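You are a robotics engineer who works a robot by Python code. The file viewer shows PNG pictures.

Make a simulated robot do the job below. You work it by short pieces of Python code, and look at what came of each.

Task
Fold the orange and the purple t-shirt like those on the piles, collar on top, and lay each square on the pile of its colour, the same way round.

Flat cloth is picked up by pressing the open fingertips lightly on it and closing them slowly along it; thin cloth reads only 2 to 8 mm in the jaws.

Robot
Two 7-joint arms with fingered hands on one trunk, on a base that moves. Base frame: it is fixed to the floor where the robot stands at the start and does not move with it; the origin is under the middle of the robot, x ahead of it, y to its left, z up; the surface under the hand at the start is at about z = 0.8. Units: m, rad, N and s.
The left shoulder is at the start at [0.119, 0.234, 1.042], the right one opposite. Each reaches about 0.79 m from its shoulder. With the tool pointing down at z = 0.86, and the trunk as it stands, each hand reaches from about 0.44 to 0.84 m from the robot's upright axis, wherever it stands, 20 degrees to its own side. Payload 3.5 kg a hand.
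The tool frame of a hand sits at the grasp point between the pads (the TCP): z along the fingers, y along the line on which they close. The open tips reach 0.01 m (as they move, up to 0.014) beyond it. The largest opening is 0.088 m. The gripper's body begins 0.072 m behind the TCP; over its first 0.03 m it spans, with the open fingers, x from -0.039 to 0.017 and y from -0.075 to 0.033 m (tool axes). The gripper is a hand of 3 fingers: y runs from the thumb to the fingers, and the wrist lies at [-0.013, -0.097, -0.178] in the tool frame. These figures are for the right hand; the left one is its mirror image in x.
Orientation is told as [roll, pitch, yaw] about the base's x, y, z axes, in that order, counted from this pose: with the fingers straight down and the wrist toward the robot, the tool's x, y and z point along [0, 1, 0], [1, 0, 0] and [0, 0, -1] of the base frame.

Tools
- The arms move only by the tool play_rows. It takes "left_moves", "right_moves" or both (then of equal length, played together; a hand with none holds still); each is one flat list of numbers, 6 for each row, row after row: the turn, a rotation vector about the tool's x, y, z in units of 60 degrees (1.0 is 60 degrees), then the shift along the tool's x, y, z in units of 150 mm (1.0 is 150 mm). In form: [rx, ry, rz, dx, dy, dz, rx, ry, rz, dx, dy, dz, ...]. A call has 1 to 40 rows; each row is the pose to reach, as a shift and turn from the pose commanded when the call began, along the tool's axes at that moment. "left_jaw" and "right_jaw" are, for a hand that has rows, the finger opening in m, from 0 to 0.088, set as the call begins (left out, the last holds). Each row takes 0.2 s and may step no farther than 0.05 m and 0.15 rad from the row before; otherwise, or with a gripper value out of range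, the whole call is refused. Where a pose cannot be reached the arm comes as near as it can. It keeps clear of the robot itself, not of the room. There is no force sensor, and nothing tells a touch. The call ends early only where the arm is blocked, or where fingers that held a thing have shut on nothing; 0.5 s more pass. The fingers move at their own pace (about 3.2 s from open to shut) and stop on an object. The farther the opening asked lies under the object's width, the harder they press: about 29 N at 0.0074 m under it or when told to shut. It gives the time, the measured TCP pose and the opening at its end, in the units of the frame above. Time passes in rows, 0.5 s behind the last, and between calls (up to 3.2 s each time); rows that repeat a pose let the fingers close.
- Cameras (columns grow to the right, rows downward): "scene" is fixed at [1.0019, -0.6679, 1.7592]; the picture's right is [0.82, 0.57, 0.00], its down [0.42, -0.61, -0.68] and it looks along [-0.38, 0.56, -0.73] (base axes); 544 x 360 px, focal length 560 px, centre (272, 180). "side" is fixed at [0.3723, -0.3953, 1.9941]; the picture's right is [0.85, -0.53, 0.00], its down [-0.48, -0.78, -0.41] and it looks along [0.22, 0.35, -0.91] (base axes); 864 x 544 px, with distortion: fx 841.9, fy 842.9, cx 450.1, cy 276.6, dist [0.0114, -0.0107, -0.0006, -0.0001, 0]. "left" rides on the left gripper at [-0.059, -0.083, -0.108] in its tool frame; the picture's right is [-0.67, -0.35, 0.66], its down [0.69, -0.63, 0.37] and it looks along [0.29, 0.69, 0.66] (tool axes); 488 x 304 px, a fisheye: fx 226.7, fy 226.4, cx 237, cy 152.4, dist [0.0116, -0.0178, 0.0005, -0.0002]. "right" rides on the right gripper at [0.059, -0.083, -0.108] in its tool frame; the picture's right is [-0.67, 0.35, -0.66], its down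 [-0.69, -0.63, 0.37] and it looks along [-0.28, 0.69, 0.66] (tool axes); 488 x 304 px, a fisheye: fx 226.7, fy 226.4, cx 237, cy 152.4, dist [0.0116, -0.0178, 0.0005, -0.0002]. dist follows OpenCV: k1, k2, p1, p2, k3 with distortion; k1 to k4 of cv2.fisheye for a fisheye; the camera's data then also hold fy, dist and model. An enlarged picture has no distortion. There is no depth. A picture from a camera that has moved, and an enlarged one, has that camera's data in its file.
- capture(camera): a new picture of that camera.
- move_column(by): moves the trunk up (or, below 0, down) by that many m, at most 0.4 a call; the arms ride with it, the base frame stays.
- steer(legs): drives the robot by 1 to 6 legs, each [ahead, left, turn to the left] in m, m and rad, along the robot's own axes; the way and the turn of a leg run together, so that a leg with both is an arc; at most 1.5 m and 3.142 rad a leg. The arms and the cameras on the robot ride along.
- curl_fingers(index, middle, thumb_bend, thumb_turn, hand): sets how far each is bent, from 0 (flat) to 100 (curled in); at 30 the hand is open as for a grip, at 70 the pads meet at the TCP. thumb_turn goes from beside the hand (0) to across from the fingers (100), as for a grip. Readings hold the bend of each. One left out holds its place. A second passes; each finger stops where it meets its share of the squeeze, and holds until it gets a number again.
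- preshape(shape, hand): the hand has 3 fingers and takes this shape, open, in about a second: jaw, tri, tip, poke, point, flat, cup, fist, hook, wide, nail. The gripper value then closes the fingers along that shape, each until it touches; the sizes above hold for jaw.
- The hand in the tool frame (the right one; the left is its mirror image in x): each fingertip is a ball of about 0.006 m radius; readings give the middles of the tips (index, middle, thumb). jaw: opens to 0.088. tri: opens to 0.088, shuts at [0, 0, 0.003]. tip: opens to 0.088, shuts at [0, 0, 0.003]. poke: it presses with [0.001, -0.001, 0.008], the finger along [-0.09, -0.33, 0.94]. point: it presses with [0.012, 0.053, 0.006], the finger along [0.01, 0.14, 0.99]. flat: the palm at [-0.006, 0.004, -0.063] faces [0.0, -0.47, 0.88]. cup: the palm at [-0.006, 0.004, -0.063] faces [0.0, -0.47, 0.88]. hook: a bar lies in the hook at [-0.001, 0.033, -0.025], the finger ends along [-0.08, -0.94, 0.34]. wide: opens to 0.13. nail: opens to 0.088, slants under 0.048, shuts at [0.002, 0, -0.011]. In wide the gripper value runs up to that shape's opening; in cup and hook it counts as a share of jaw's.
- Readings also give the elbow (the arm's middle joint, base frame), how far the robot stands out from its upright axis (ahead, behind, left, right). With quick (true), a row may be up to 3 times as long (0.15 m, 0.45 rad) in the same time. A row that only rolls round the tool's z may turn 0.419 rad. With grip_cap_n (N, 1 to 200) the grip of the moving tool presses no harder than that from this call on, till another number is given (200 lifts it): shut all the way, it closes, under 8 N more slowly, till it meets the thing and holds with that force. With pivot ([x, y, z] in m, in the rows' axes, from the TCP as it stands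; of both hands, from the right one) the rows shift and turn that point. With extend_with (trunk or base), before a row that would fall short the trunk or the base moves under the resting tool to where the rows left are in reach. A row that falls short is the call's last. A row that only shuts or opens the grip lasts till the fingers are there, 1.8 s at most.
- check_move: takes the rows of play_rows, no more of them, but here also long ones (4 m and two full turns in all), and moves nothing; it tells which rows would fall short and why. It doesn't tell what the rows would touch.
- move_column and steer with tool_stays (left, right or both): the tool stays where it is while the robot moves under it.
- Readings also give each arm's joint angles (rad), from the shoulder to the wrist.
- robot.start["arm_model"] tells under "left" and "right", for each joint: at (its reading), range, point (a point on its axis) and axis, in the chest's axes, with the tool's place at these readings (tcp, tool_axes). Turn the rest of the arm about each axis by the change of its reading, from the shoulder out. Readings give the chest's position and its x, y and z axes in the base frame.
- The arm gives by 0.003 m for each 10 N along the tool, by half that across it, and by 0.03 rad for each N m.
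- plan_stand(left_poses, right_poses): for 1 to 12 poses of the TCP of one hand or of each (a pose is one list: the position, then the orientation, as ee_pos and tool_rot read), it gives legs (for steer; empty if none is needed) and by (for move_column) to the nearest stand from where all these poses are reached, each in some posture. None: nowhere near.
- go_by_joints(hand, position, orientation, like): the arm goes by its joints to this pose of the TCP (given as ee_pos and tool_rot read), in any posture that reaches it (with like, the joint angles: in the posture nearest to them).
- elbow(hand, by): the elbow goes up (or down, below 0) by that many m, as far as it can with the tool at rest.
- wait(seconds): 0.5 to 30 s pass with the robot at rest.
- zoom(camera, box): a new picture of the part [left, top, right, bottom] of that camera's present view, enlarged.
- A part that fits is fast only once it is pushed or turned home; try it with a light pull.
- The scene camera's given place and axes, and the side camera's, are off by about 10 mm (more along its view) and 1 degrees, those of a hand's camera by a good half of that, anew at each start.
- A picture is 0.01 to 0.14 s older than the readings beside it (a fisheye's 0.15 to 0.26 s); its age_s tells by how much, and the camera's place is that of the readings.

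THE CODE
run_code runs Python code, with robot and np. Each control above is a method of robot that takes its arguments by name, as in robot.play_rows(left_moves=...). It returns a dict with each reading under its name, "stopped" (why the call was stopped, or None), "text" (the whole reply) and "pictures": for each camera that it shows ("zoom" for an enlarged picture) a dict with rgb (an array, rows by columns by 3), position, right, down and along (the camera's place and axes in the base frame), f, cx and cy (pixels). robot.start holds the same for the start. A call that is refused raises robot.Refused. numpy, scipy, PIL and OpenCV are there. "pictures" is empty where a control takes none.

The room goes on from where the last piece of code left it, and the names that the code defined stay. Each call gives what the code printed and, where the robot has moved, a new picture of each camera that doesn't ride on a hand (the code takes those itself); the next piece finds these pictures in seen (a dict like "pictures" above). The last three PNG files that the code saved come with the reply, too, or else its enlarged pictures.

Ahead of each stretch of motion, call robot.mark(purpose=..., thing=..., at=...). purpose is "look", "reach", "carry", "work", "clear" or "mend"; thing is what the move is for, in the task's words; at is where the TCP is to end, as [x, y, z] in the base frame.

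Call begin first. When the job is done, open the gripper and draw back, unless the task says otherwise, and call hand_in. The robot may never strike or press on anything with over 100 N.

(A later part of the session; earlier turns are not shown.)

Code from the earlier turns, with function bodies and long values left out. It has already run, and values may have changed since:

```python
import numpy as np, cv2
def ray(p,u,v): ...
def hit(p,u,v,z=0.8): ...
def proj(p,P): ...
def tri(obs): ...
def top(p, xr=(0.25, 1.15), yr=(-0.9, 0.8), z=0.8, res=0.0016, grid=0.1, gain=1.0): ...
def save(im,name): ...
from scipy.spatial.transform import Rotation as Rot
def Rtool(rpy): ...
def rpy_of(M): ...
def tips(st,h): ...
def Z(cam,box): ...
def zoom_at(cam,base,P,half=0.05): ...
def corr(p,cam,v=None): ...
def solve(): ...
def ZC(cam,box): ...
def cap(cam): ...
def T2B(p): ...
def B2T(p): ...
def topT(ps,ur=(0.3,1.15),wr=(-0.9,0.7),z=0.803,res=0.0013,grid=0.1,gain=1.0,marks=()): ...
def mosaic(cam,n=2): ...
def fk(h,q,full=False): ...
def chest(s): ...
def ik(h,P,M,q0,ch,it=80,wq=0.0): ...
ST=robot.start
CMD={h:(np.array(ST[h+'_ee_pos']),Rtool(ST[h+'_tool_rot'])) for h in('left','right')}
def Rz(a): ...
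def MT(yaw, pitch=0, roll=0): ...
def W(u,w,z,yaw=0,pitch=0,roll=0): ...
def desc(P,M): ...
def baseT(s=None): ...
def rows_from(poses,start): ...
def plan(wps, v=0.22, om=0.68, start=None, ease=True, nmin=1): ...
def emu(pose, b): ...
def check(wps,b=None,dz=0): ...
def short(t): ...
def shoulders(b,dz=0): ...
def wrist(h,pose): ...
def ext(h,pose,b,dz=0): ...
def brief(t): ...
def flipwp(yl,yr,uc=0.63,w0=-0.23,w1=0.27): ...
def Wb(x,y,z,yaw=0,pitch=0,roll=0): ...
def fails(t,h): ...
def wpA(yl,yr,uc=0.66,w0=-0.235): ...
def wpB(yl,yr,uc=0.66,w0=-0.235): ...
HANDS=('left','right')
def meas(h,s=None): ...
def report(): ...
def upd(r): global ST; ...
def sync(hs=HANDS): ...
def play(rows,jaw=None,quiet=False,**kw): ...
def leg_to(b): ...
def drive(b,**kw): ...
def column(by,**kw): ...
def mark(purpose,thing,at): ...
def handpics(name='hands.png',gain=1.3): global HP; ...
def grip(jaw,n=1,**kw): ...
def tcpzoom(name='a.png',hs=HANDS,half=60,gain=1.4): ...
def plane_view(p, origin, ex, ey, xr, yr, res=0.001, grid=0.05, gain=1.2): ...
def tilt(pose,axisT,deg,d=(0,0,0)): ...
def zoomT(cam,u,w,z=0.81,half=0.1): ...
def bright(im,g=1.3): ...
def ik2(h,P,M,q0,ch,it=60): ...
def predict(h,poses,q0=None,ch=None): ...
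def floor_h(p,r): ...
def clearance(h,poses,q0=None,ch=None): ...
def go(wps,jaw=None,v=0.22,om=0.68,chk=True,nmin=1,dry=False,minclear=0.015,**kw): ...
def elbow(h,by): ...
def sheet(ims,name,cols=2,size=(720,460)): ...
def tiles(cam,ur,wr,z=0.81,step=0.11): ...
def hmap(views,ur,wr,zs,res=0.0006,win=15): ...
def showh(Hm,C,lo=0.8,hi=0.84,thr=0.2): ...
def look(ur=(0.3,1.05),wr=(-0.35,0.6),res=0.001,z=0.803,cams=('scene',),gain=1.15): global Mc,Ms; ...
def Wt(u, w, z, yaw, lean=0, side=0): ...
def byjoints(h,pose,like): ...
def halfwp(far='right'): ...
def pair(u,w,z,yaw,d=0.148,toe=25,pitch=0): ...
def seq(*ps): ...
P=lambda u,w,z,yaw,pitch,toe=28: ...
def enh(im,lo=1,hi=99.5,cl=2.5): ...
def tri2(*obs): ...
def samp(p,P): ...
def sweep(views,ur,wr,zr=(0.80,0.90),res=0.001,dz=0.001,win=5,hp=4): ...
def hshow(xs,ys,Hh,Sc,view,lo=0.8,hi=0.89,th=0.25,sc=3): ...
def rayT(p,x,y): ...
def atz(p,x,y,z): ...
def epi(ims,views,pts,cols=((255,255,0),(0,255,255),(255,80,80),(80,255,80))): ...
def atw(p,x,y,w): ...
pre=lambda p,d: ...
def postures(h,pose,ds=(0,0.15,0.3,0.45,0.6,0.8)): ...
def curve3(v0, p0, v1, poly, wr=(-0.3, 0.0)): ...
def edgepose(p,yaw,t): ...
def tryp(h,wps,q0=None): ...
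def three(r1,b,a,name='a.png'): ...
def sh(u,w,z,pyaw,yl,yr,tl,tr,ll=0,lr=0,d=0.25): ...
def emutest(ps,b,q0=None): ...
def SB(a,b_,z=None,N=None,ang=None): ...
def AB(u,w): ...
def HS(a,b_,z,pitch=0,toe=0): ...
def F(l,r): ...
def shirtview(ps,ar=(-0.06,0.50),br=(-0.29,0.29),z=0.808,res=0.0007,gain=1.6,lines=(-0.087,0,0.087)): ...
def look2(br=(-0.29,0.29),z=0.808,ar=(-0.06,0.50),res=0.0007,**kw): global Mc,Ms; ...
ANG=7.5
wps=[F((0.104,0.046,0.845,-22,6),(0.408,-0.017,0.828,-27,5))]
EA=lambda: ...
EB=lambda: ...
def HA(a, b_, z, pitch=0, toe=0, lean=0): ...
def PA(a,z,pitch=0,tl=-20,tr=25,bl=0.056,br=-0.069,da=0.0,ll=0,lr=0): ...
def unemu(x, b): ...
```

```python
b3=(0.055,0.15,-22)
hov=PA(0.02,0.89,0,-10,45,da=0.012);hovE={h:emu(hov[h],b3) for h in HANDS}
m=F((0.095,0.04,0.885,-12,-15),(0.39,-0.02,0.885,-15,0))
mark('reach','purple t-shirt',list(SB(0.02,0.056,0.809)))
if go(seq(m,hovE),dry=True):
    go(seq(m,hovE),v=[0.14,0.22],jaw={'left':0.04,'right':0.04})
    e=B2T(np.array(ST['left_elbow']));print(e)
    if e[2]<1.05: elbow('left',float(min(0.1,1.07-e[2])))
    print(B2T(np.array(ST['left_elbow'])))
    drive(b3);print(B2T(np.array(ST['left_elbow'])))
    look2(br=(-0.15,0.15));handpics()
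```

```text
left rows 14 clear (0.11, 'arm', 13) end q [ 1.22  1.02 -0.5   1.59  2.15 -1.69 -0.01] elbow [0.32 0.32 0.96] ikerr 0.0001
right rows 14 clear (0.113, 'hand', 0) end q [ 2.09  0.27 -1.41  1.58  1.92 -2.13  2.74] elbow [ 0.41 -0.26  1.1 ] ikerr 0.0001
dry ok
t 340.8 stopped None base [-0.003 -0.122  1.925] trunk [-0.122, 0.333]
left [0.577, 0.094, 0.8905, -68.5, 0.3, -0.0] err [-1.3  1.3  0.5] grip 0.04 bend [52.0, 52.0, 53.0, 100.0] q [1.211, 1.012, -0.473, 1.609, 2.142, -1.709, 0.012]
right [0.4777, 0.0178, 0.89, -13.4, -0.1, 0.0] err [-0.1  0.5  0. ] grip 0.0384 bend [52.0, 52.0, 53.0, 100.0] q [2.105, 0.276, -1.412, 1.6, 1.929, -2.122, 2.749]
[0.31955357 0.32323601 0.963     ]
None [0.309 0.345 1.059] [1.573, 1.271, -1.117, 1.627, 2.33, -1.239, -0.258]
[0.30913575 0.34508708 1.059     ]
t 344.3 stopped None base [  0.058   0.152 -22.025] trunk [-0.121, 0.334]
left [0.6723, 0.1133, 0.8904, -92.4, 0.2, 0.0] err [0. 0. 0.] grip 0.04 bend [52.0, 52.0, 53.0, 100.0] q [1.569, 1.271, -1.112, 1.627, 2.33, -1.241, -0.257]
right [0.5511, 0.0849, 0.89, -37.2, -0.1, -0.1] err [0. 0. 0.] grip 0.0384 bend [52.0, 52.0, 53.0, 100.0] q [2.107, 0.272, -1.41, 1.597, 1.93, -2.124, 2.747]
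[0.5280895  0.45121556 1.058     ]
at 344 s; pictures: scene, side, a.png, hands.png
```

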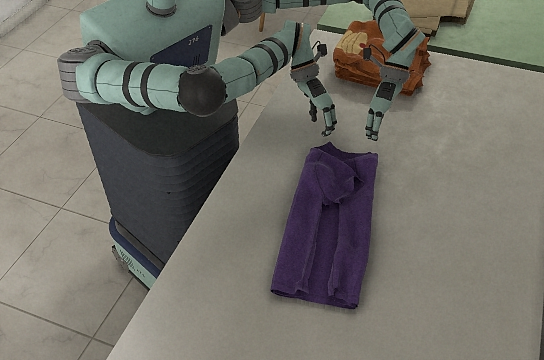

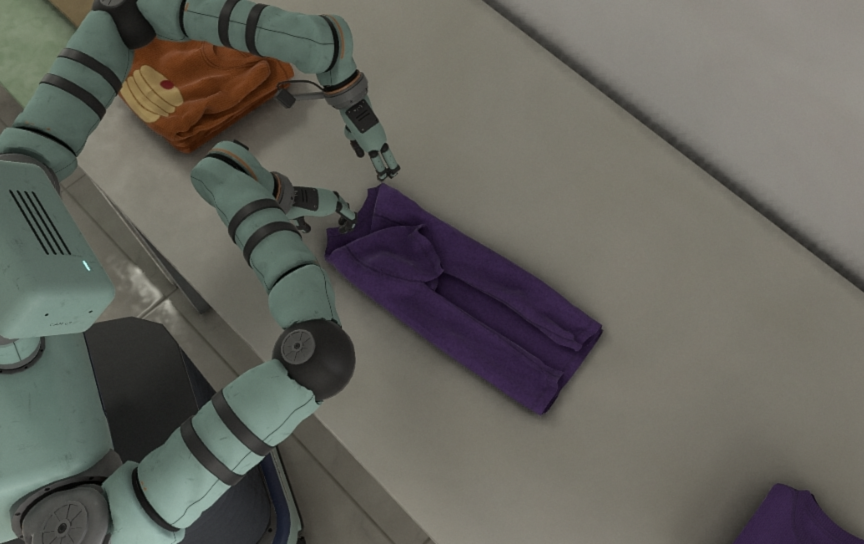

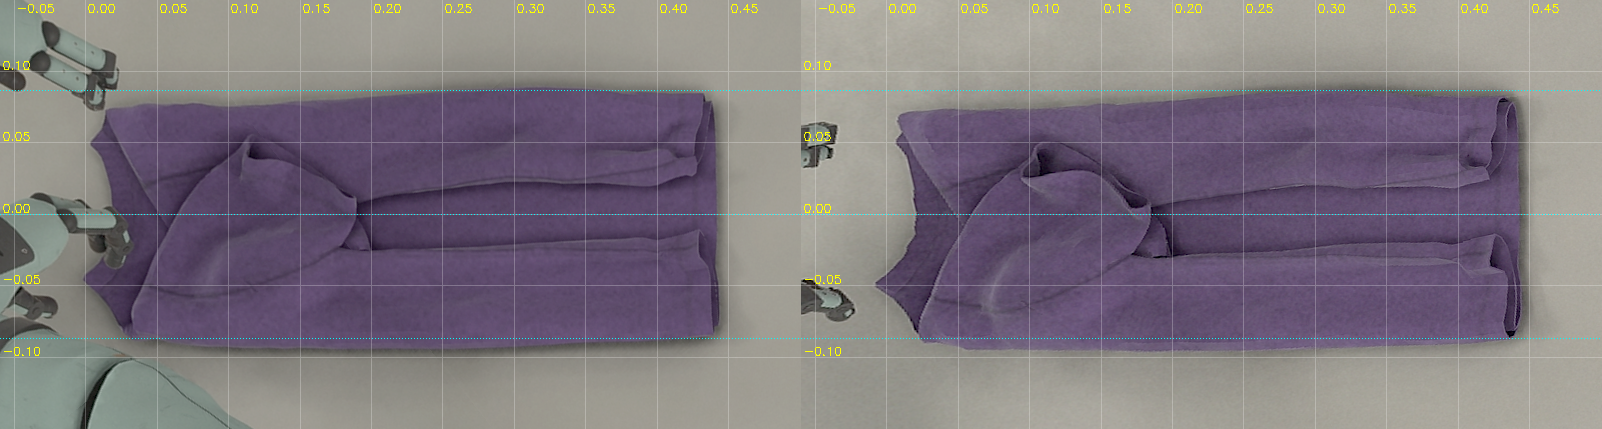

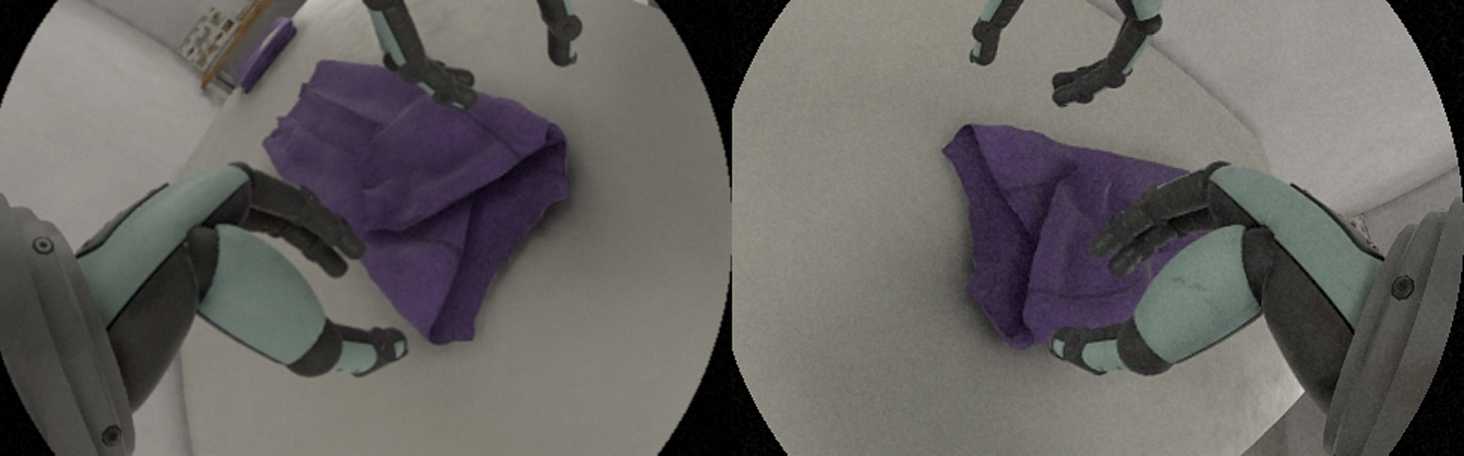

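```python
G={'left':HA(0.026,0.056,0.809,0,-10),'right':HA(0.038,-0.072,0.809,0,45)}
up={'left':HA(0.026,0.056,0.845,0,-10),'right':HA(0.038,-0.072,0.845,0,45)}
if go(seq(up,G),v=[0.12,0.06]):
    print(B2T(np.array(ST['left_elbow'])));tcpzoom('a.png',gain=1.6,half=70)
```

```text
t 346.0 stopped None base [  0.058   0.152 -22.025] trunk [-0.121, 0.334]
left [0.6734, 0.1033, 0.8123, -92.4, 0.4, 0.1] err [-1.  -1.   3.3] grip 0.04 bend [53.0, 53.0, 53.0, 100.0] q [1.419, 1.182, -1.121, 1.588, 2.19, -1.094, -0.356]
right [0.5488, 0.0746, 0.8123, -37.3, 0.3, -0.0] err [-0.3 -1.1  3.3] grip 0.0387 bend [52.0, 52.0, 53.0, 100.0] q [1.943, 0.237, -1.494, 1.611, 1.723, -2.051, 2.766]
[0.532168   0.44208508 1.017     ]
at 346 s; pictures: scene, side, a.png
```

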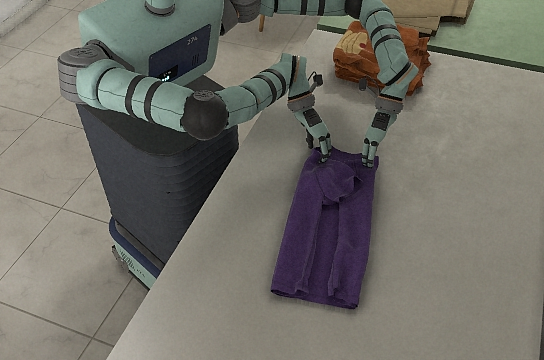

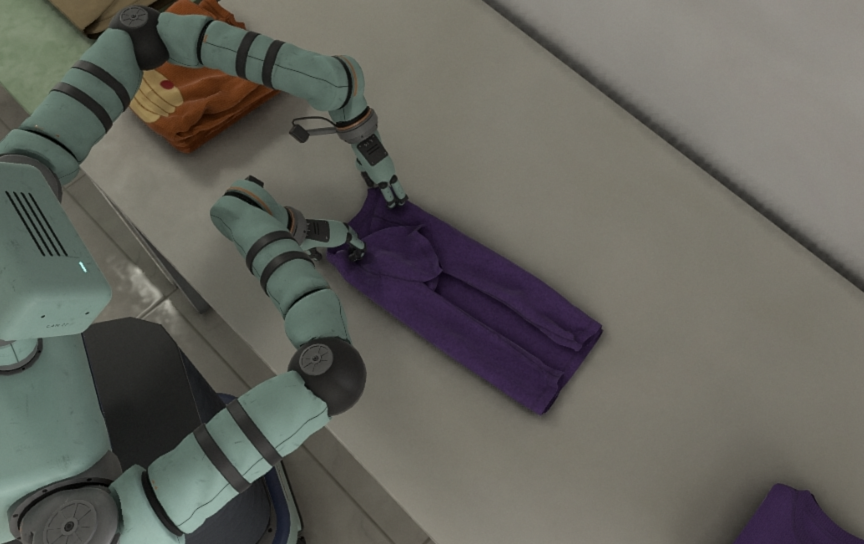

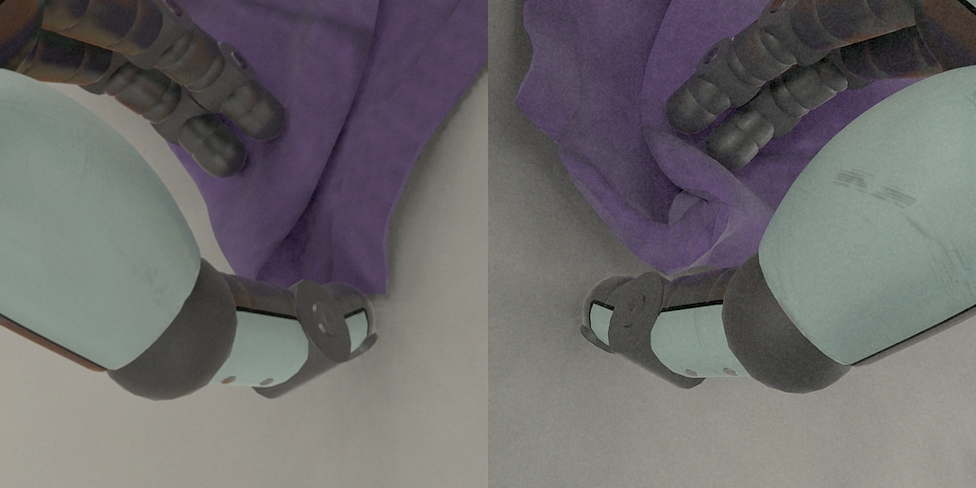

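```python
G2={h:(G[h][0],G[h][1]@Rot.from_rotvec([np.radians(-4),0,0]).as_matrix()) for h in HANDS}
print([B2T(G2[h][1][:,1]).round(2) for h in HANDS])
play({h:[G2[h]] for h in HANDS},{'left':0.0,'right':0.0},quiet=True);grip({'left':0.0,'right':0.0}) if max(ST['left_grip_width'],ST['right_grip_width'])>0.012 else None
mark('work','purple t-shirt',list(SB(0.41,0.056,0.84)))
m={'left':HA(0.034,0.056,0.845,-2,-10),'right':HA(0.046,-0.072,0.845,-2,45)}
go(seq(m),v=0.07)
print(ST['left_fingertips'],ST['right_fingertips'])
tcpzoom('b.png',gain=1.6,half=70);look2(br=(-0.15,0.15))
```

```text
[array([-0.04, -1.  ,  0.07]), array([ 0.79, -0.61,  0.07])]
t 347.6 stopped None base [  0.058   0.152 -22.025] trunk [-0.121, 0.334]
left [0.6729, 0.1023, 0.8129, -92.5, 4.1, -0.1] err [-1.6 -2.   3.9] grip 0.0064 bend [65.0, 65.0, 66.0, 100.0] q [1.372, 1.196, -1.079, 1.597, 2.222, -1.049, -0.421]
right [0.5498, 0.0745, 0.8128, -37.3, 4.3, 0.3] err [ 0.7 -1.2  3.8] grip 0.0026 bend [65.0, 65.0, 69.0, 100.0] q [1.967, 0.22, -1.531, 1.628, 1.702, -2.079, 2.829]
t 349.0 stopped None base [  0.058   0.152 -22.025] trunk [-0.121, 0.334]
left [0.675, 0.0955, 0.8461, -92.4, -1.9, -0.5] err [-0.4 -0.8  1.1] grip 0.0 bend [70.0, 71.0, 71.0, 100.0] q [1.517, 1.175, -1.129, 1.576, 2.232, -1.206, -0.255]
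right [0.5501, 0.0671, 0.8456, -37.3, -1.5, 1.3] err [-0.  -0.6  0.6] grip 0.0 bend [66.0, 67.0, 70.0, 100.0] q [1.995, 0.307, -1.445, 1.656, 1.796, -2.051, 2.744]
[[-0.0063, 0.0027, 0.0021], [0.0076, 0.0034, 0.0022], [0.0014, -0.0027, 0.0011]] [[0.006, 0.0047, 0.0042], [-0.0091, 0.0063, 0.005], [-0.0004, -0.007, 0.004]]
at 349 s; pictures: scene, side, b.png, a.png
```

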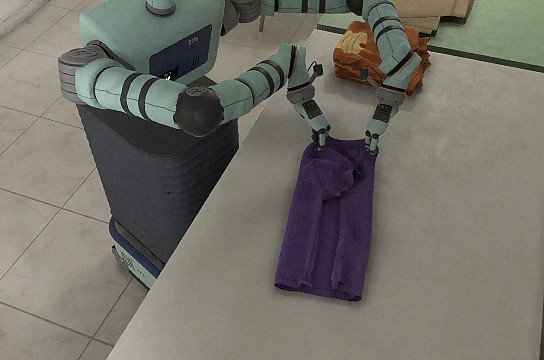

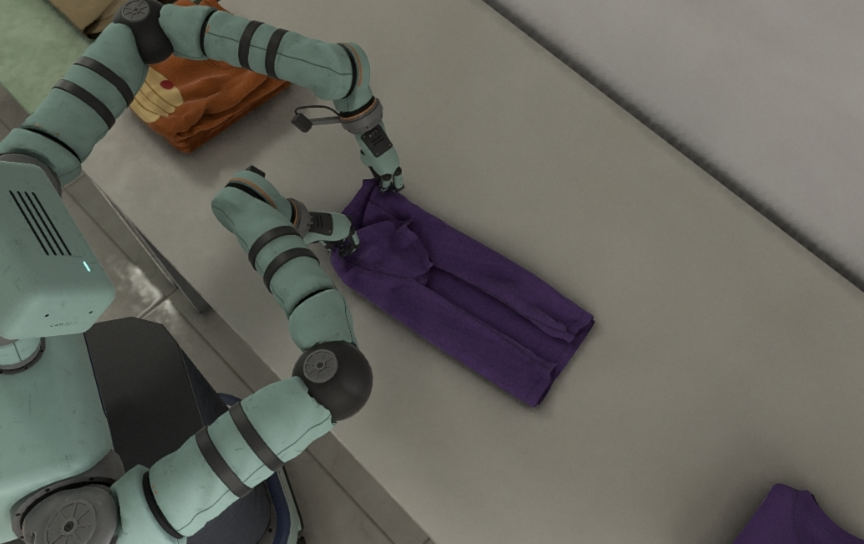

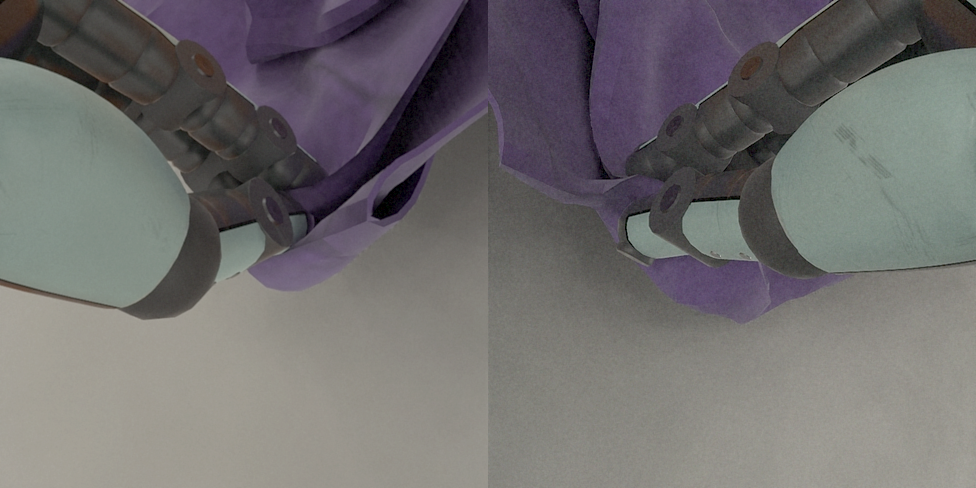

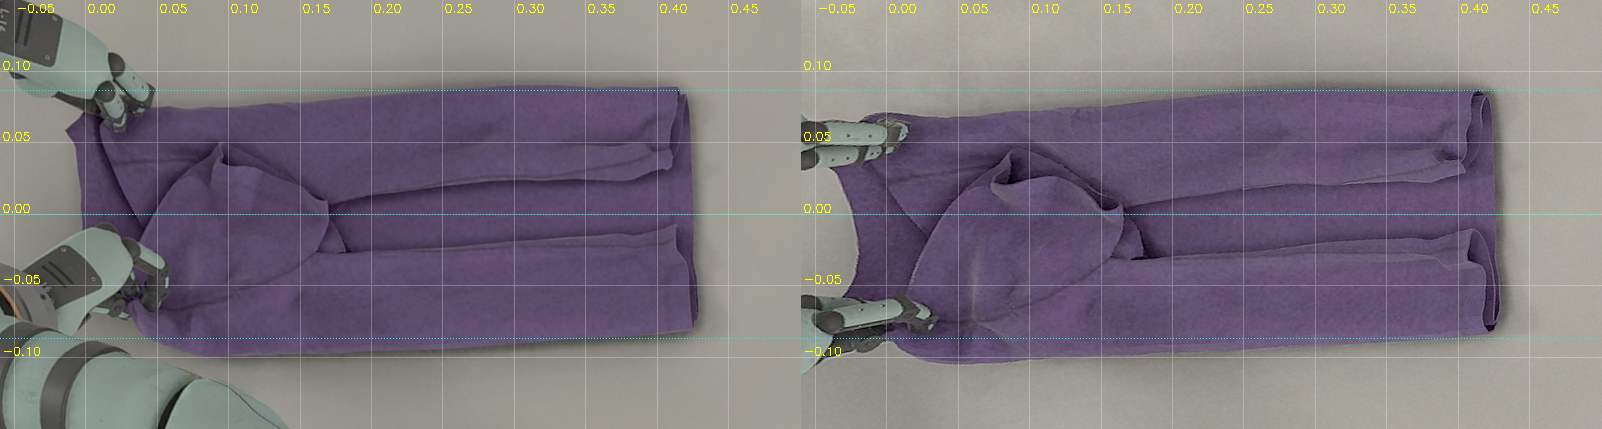

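```python
def PH(a,z,pitch,bl=0.057,br=-0.071,da=0.012,tl=-10,tr=43): return {'left':HA(a,bl,z,pitch,tl),'right':HA(a+da,br,z,pitch,tr)}
if go(seq(PH(0.065,0.878,-7),PH(0.135,0.89,-14,bl=0.058,br=-0.07)),v=0.11):
    print(ST['left_fingertips'],ST['right_fingertips'])
    b=zoomT('scene',*SB(0.16,0),0.84,0.16);a=zoomT('side',*SB(0.16,0),0.84,0.16)
    sheet([enh(b['rgb'],cl=1.5),enh(a['rgb'],cl=1.5)],'a.png',2,(800,530));handpics()
```

```text
t 351.0 stopped None base [  0.058   0.152 -22.025] trunk [-0.121, 0.334]
left [0.6899, -0.0048, 0.8902, -93.0, -14.0, -2.6] err [-0.8 -1.2  0.2] grip 0.0 bend [70.0, 71.0, 72.0, 100.0] q [1.843, 0.763, -1.285, 1.084, 2.339, -1.545, -0.073]
right [0.5651, -0.0331, 0.8901, -38.9, -9.8, 9.7] err [-0.2 -1.   0.1] grip 0.0 bend [66.0, 68.0, 70.0, 100.0] q [1.855, 0.674, -1.241, 1.792, 1.785, -1.925, 2.499]
[[-0.0063, 0.0027, 0.0021], [0.0082, 0.0056, 0.0018], [0.002, -0.0027, 0.0009]] [[0.006, 0.0047, 0.0042], [-0.0091, 0.0063, 0.005], [-0.0004, -0.007, 0.004]]
at 351 s; pictures: scene, side, a.png, hands.png
```

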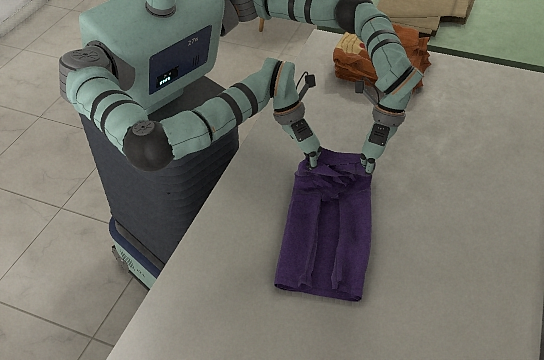

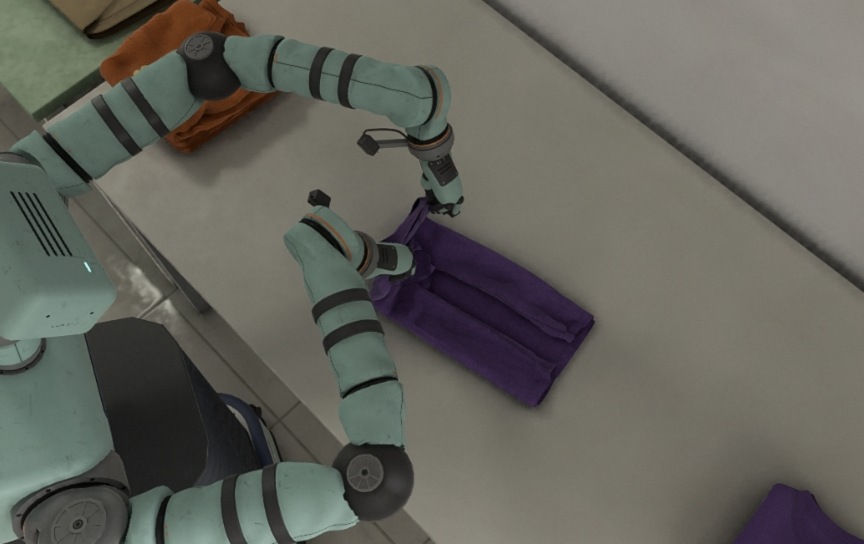

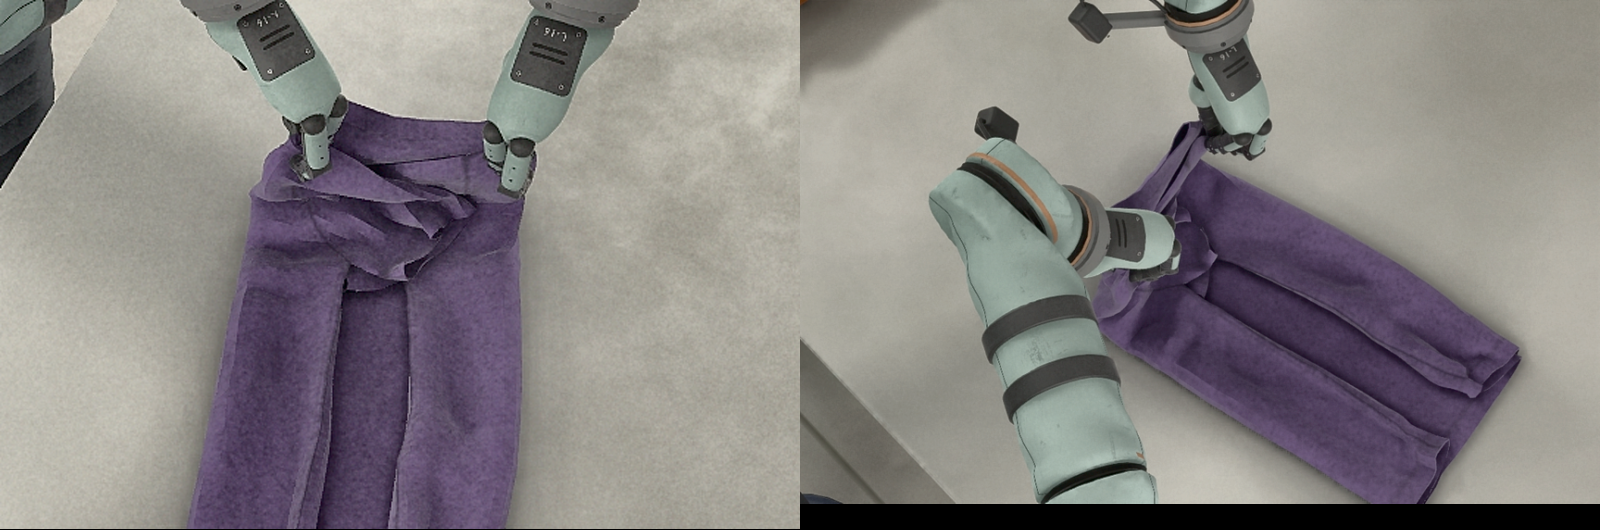

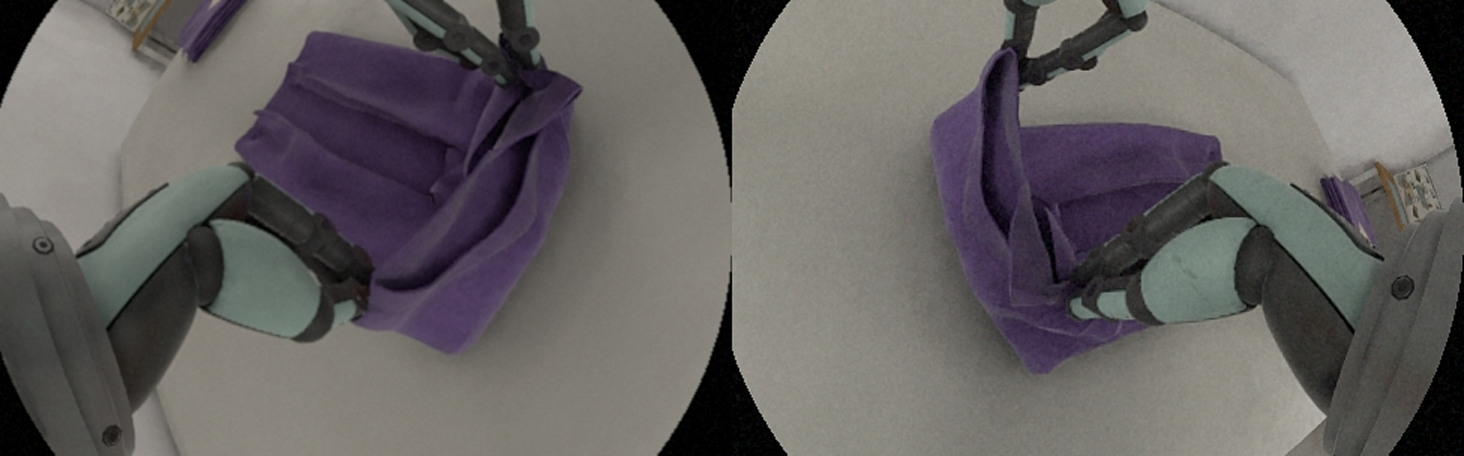

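```python
drive((0.088,-0.085,-22))
print([AB(*B2T(CMD[h][0])[:2]) for h in HANDS],ST['left_fingertips'],ST['right_fingertips'])
look2(br=(-0.15,0.15),ar=(0.1,0.5),res=0.0005);handpics()
```

```text
t 353.4 stopped None base [  0.086  -0.086 -21.681] trunk [-0.121, 0.334]
left [0.7214, -0.2394, 0.8901, -92.9, -14.0, -2.6] err [0. 0. 0.] grip 0.0 bend [70.0, 71.0, 72.0, 100.0] q [1.843, 0.764, -1.285, 1.086, 2.337, -1.543, -0.073]
right [0.5965, -0.2683, 0.8902, -38.8, -10.2, 9.8] err [0. 0. 0.] grip 0.0 bend [66.0, 68.0, 70.0, 100.0] q [1.855, 0.675, -1.239, 1.791, 1.789, -1.923, 2.496]
[array([0.3728, 0.0577]), array([ 0.3852, -0.0699])] [[-0.0063, 0.0027, 0.0021], [0.0082, 0.0056, 0.0018], [0.002, -0.0027, 0.0009]] [[0.006, 0.0047, 0.0042], [-0.0091, 0.0063, 0.005], [-0.0004, -0.007, 0.004]]
at 356 s; pictures: scene, side, a.png, hands.png
```

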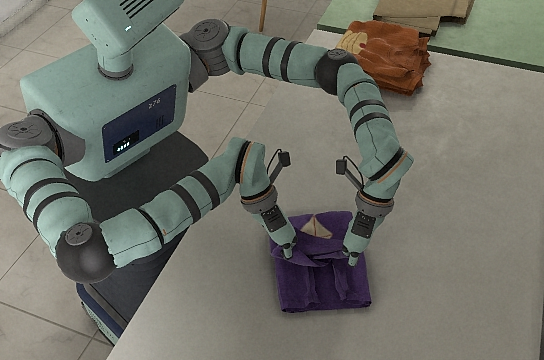

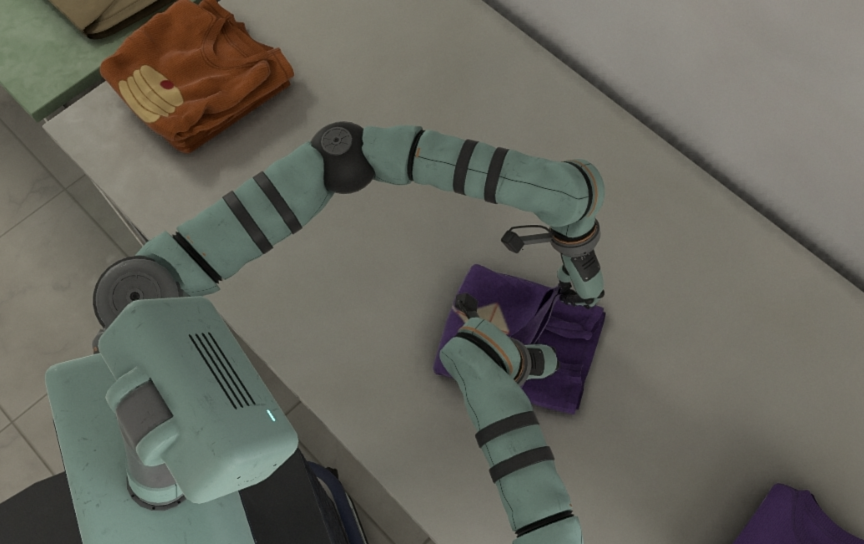

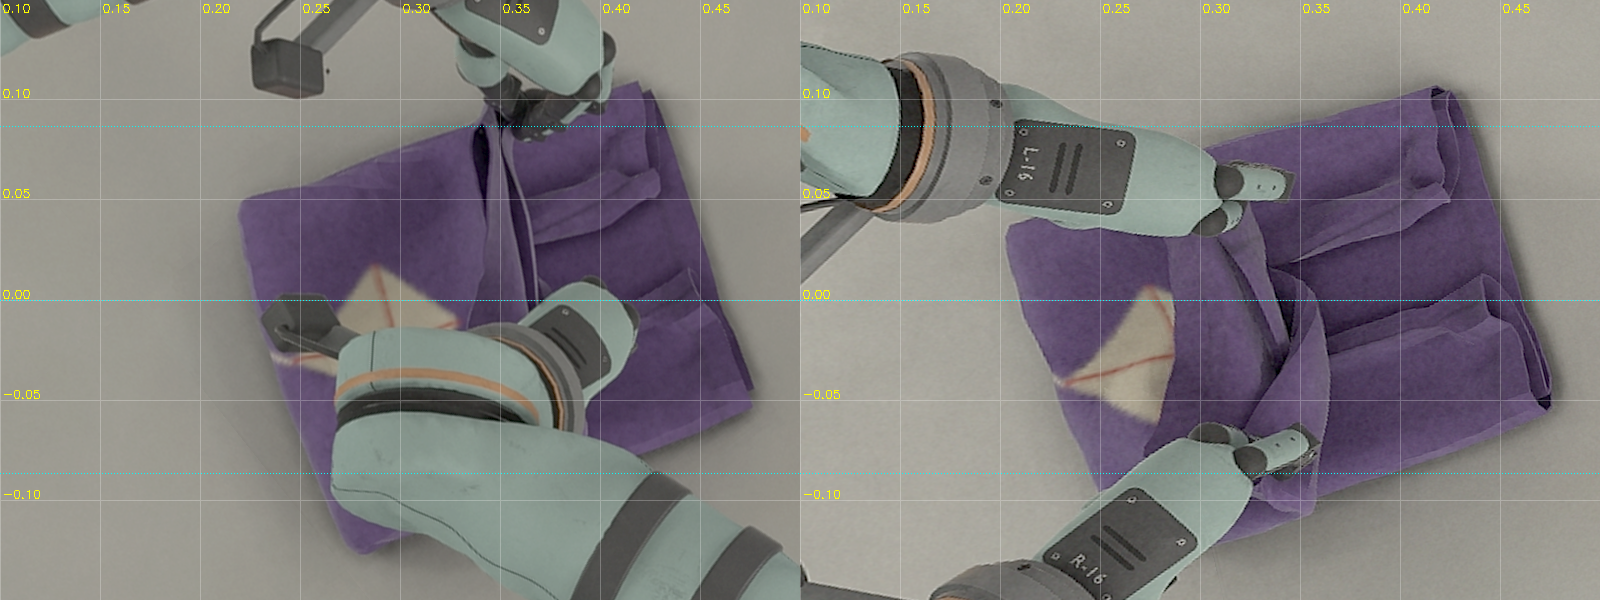

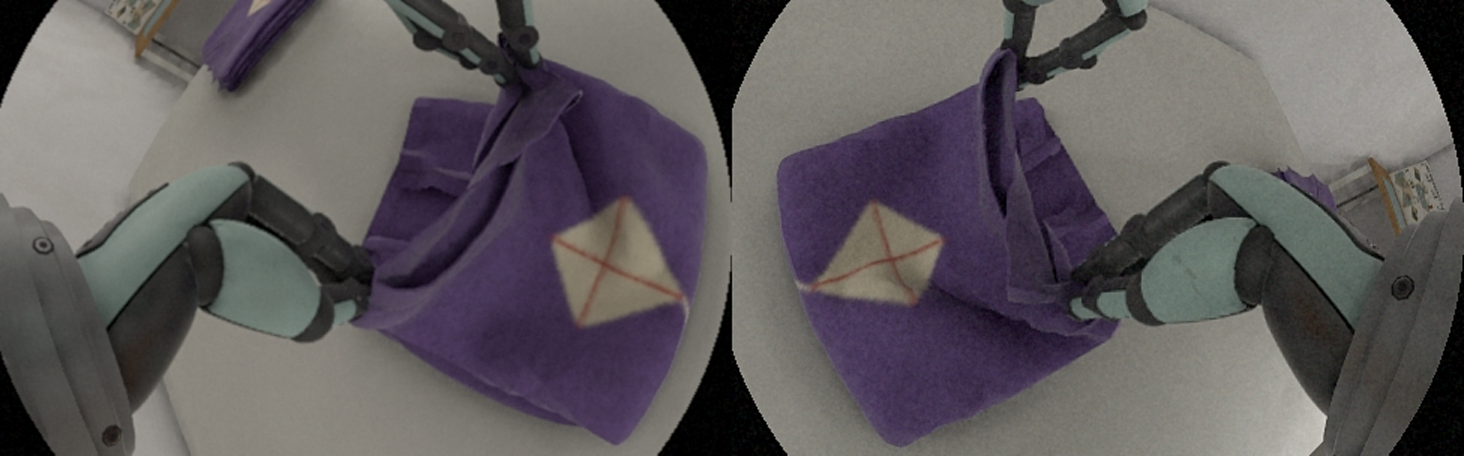

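```python
hm=SB(0.4525,0.028);ANG=25.0;N0=hm-0.42*EA()[:2]
print(hm,[AB(*B2T(CMD[h][0])[:2]) for h in HANDS])
def PK(aL,aR,z,pitch,bl=0.059,br=-0.067,tl=-15,tr=35): return {'left':HA(aL,bl,z,pitch,tl),'right':HA(aR,br,z,pitch,tr)}
wps=[PK(0.378,0.352,0.872,-20,0.056,-0.07,-20,32),PK(0.398,0.373,0.848,-26)]
if go(seq(*wps),v=0.07,dry=True):
    go(seq(*wps),v=0.07)
    look2(br=(-0.15,0.15),ar=(0.13,0.5),res=0.0005);handpics()
```

```text
[ 0.70235089 -0.32224185] [array([0.3529, 0.0523]), array([ 0.3264, -0.0732])]
left rows 6 clear (0.12, 'hand', 5) end q [ 1.92  0.22 -1.57  0.12  2.64 -1.77 -0.16] elbow [ 0.53 -0.1   1.04] ikerr 0.0129
right rows 6 clear (0.116, 'hand', 5) end q [ 1.61  0.71 -1.06  1.58  1.75 -1.69  1.93] elbow [ 0.35 -0.53  1.  ] ikerr 0.0002
6 left hand would fall short: row 5, 6 (row 5: the arm is stretched; short by 0.005 m and 0.017 rad; the last pose is in reach with the trunk moved by -0.05 m; with extend_with the robot looks for a place from which the rows are in 
NOT MOVED
at 359 s; pictures: scene, side
```

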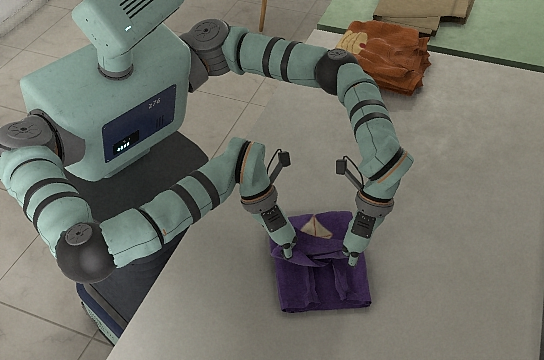

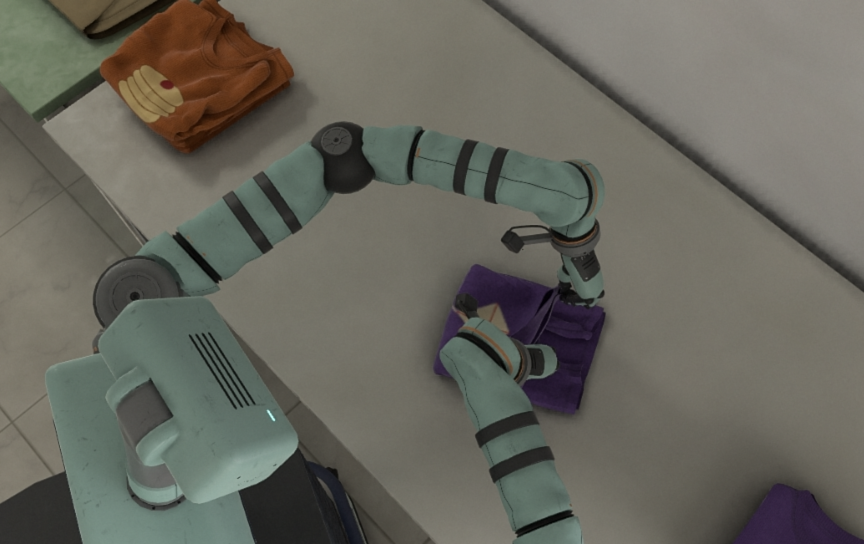

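```python
def PK(aL,aR,z,pitch,bl=0.059,br=-0.067,tl=-15,tr=35,ll=0): return {'left':HA(aL,bl,z,pitch,tl,ll),'right':HA(aR,br,z,pitch,tr)}
wps=[PK(0.378,0.352,0.872,-17,0.056,-0.07,-20,32,8),PK(0.398,0.373,0.848,-21,ll=13)]
print([ext('left',w['left'],baseT()) for w in wps],ext('left',HA(0.41,0.06,0.813,-6,-15),baseT()))
if go(seq(*wps),v=0.07,dry=True):
    go(seq(*wps),v=0.07)
    look2(br=(-0.15,0.15),ar=(0.13,0.5),res=0.0005);handpics()
```

```text
[0.553, 0.568] 0.559
left rows 6 clear (0.123, 'hand', 5) end q [ 1.9   0.5  -1.45  0.79  2.12 -1.49  0.11] elbow [ 0.57 -0.03  1.06] ikerr 0.0
right rows 6 clear (0.117, 'hand', 5) end q [ 1.64  0.7  -1.1   1.62  1.69 -1.72  1.98] elbow [ 0.35 -0.53  1.01] ikerr 0.0002
dry ok
t 365.3 stopped None base [  0.086  -0.086 -21.681] trunk [-0.121, 0.334]
left [0.7463, -0.2769, 0.8472, -76.0, -23.4, 7.8] err [-0.2  0.4 -0.8] grip 0.0 bend [70.0, 71.0, 73.0, 100.0] q [1.901, 0.518, -1.442, 0.834, 2.108, -1.492, 0.138]
right [0.622, -0.3081, 0.8479, -28.3, -16.9, 12.5] err [ 0.2 -0.1 -0.1] grip 0.0 bend [66.0, 68.0, 70.0, 100.0] q [1.648, 0.712, -1.11, 1.639, 1.698, -1.721, 2.004]
at 365 s; pictures: scene, side, a.png, hands.png
```

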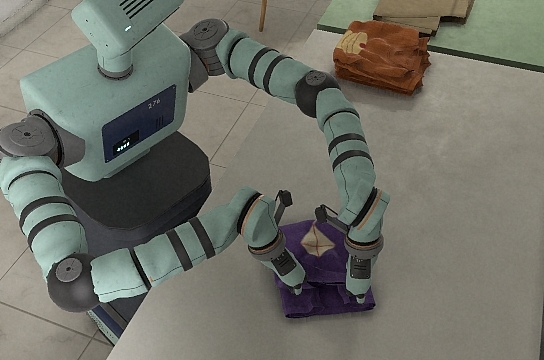

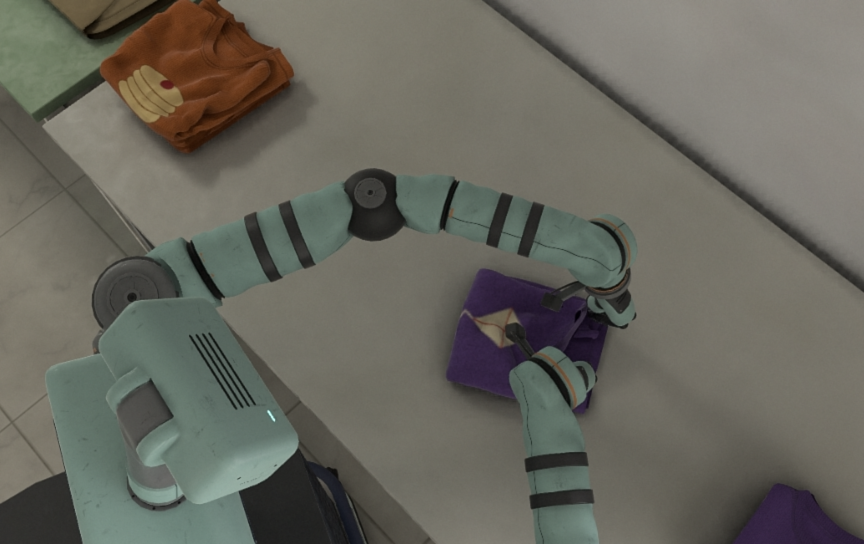

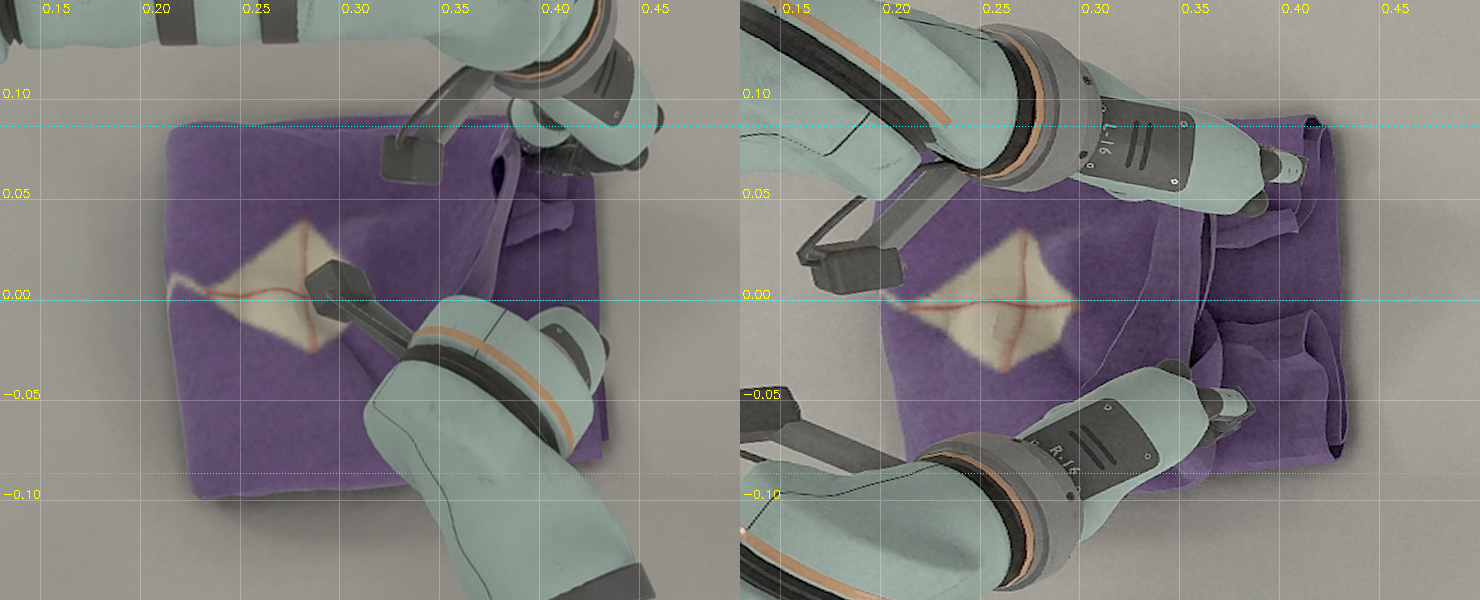

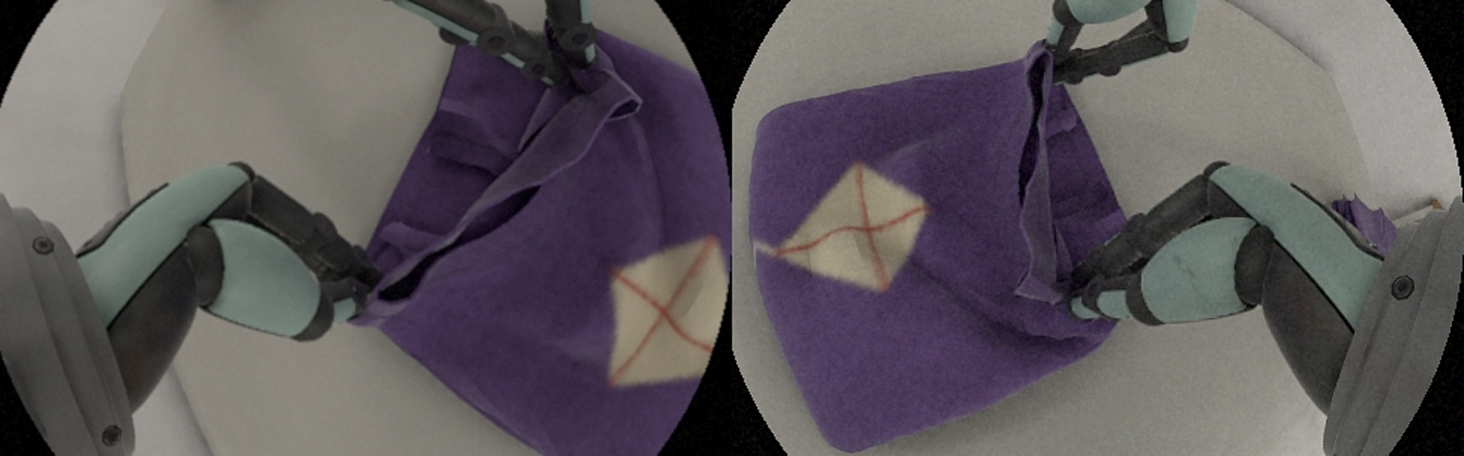

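```python
hm=SB(0.429,0.007);ANG=27.0;N0=hm-0.42*EA()[:2]
print([AB(*B2T(CMD[h][0])[:2]) for h in HANDS])
low=PK(0.397,0.372,0.837,-21,0.055,-0.071,-16,33,13)
out=[PK(0.425,0.40,0.837,-11,0.055,-0.066,-14,26,13),PK(0.45,0.428,0.839,-2,0.055,-0.062,-12,22,13)]
print([ext('left',w['left'],baseT()) for w in [low]+out])
if go(seq(low,*out),v=0.06,dry=True):
    go(seq(low),v=0.05);mark('clear','purple t-shirt',list(SB(0.45,0.055,0.84)))
    grip({'left':0.028,'right':0.028})
    tcpzoom('b.png',gain=1.6,half=80);handpics()
```

```text
[array([0.3908, 0.0531]), array([ 0.3615, -0.072 ])]
[0.576, 0.568, 0.563]
left rows 8 clear (0.107, 'hand', 7) end q [ 1.83  0.51 -1.4   0.84  1.88 -1.05  0.02] elbow [ 0.57 -0.02  1.04] ikerr 0.0001
right rows 8 clear (0.105, 'hand', 7) end q [ 1.73  0.64 -1.26  1.49  1.51 -1.87  2.17] elbow [ 0.37 -0.51  1.03] ikerr 0.0001
dry ok
t 366.3 stopped None base [  0.086  -0.086 -21.681] trunk [-0.121, 0.334]
left [0.7514, -0.282, 0.8366, -75.2, -23.6, 7.6] err [ 0.3 -0.  -0.4] grip 0.0 bend [70.0, 71.0, 73.0, 100.0] q [1.887, 0.469, -1.435, 0.745, 2.103, -1.487, 0.105]
right [0.6273, -0.3164, 0.8367, -27.9, -17.4, 12.2] err [-0.2  0.5 -0.3] grip 0.0 bend [66.0, 68.0, 70.0, 100.0] q [1.625, 0.705, -1.108, 1.6, 1.681, -1.7, 1.948]
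t 367.7 stopped None base [  0.086  -0.086 -21.681] trunk [-0.121, 0.334]
left [0.7515, -0.2819, 0.8367, -75.2, -23.5, 7.7] err [ 0.5  0.1 -0.3] grip 0.0298 bend [57.0, 57.0, 57.0, 100.0] q [1.887, 0.469, -1.436, 0.747, 2.103, -1.487, 0.106]
right [0.6273, -0.3163, 0.8369, -27.9, -17.3, 12.1] err [-0.1  0.6 -0.1] grip 0.0294 bend [57.0, 57.0, 57.0, 100.0] q [1.625, 0.705, -1.108, 1.6, 1.679, -1.7, 1.948]
at 368 s; pictures: scene, side, b.png, hands.png
```

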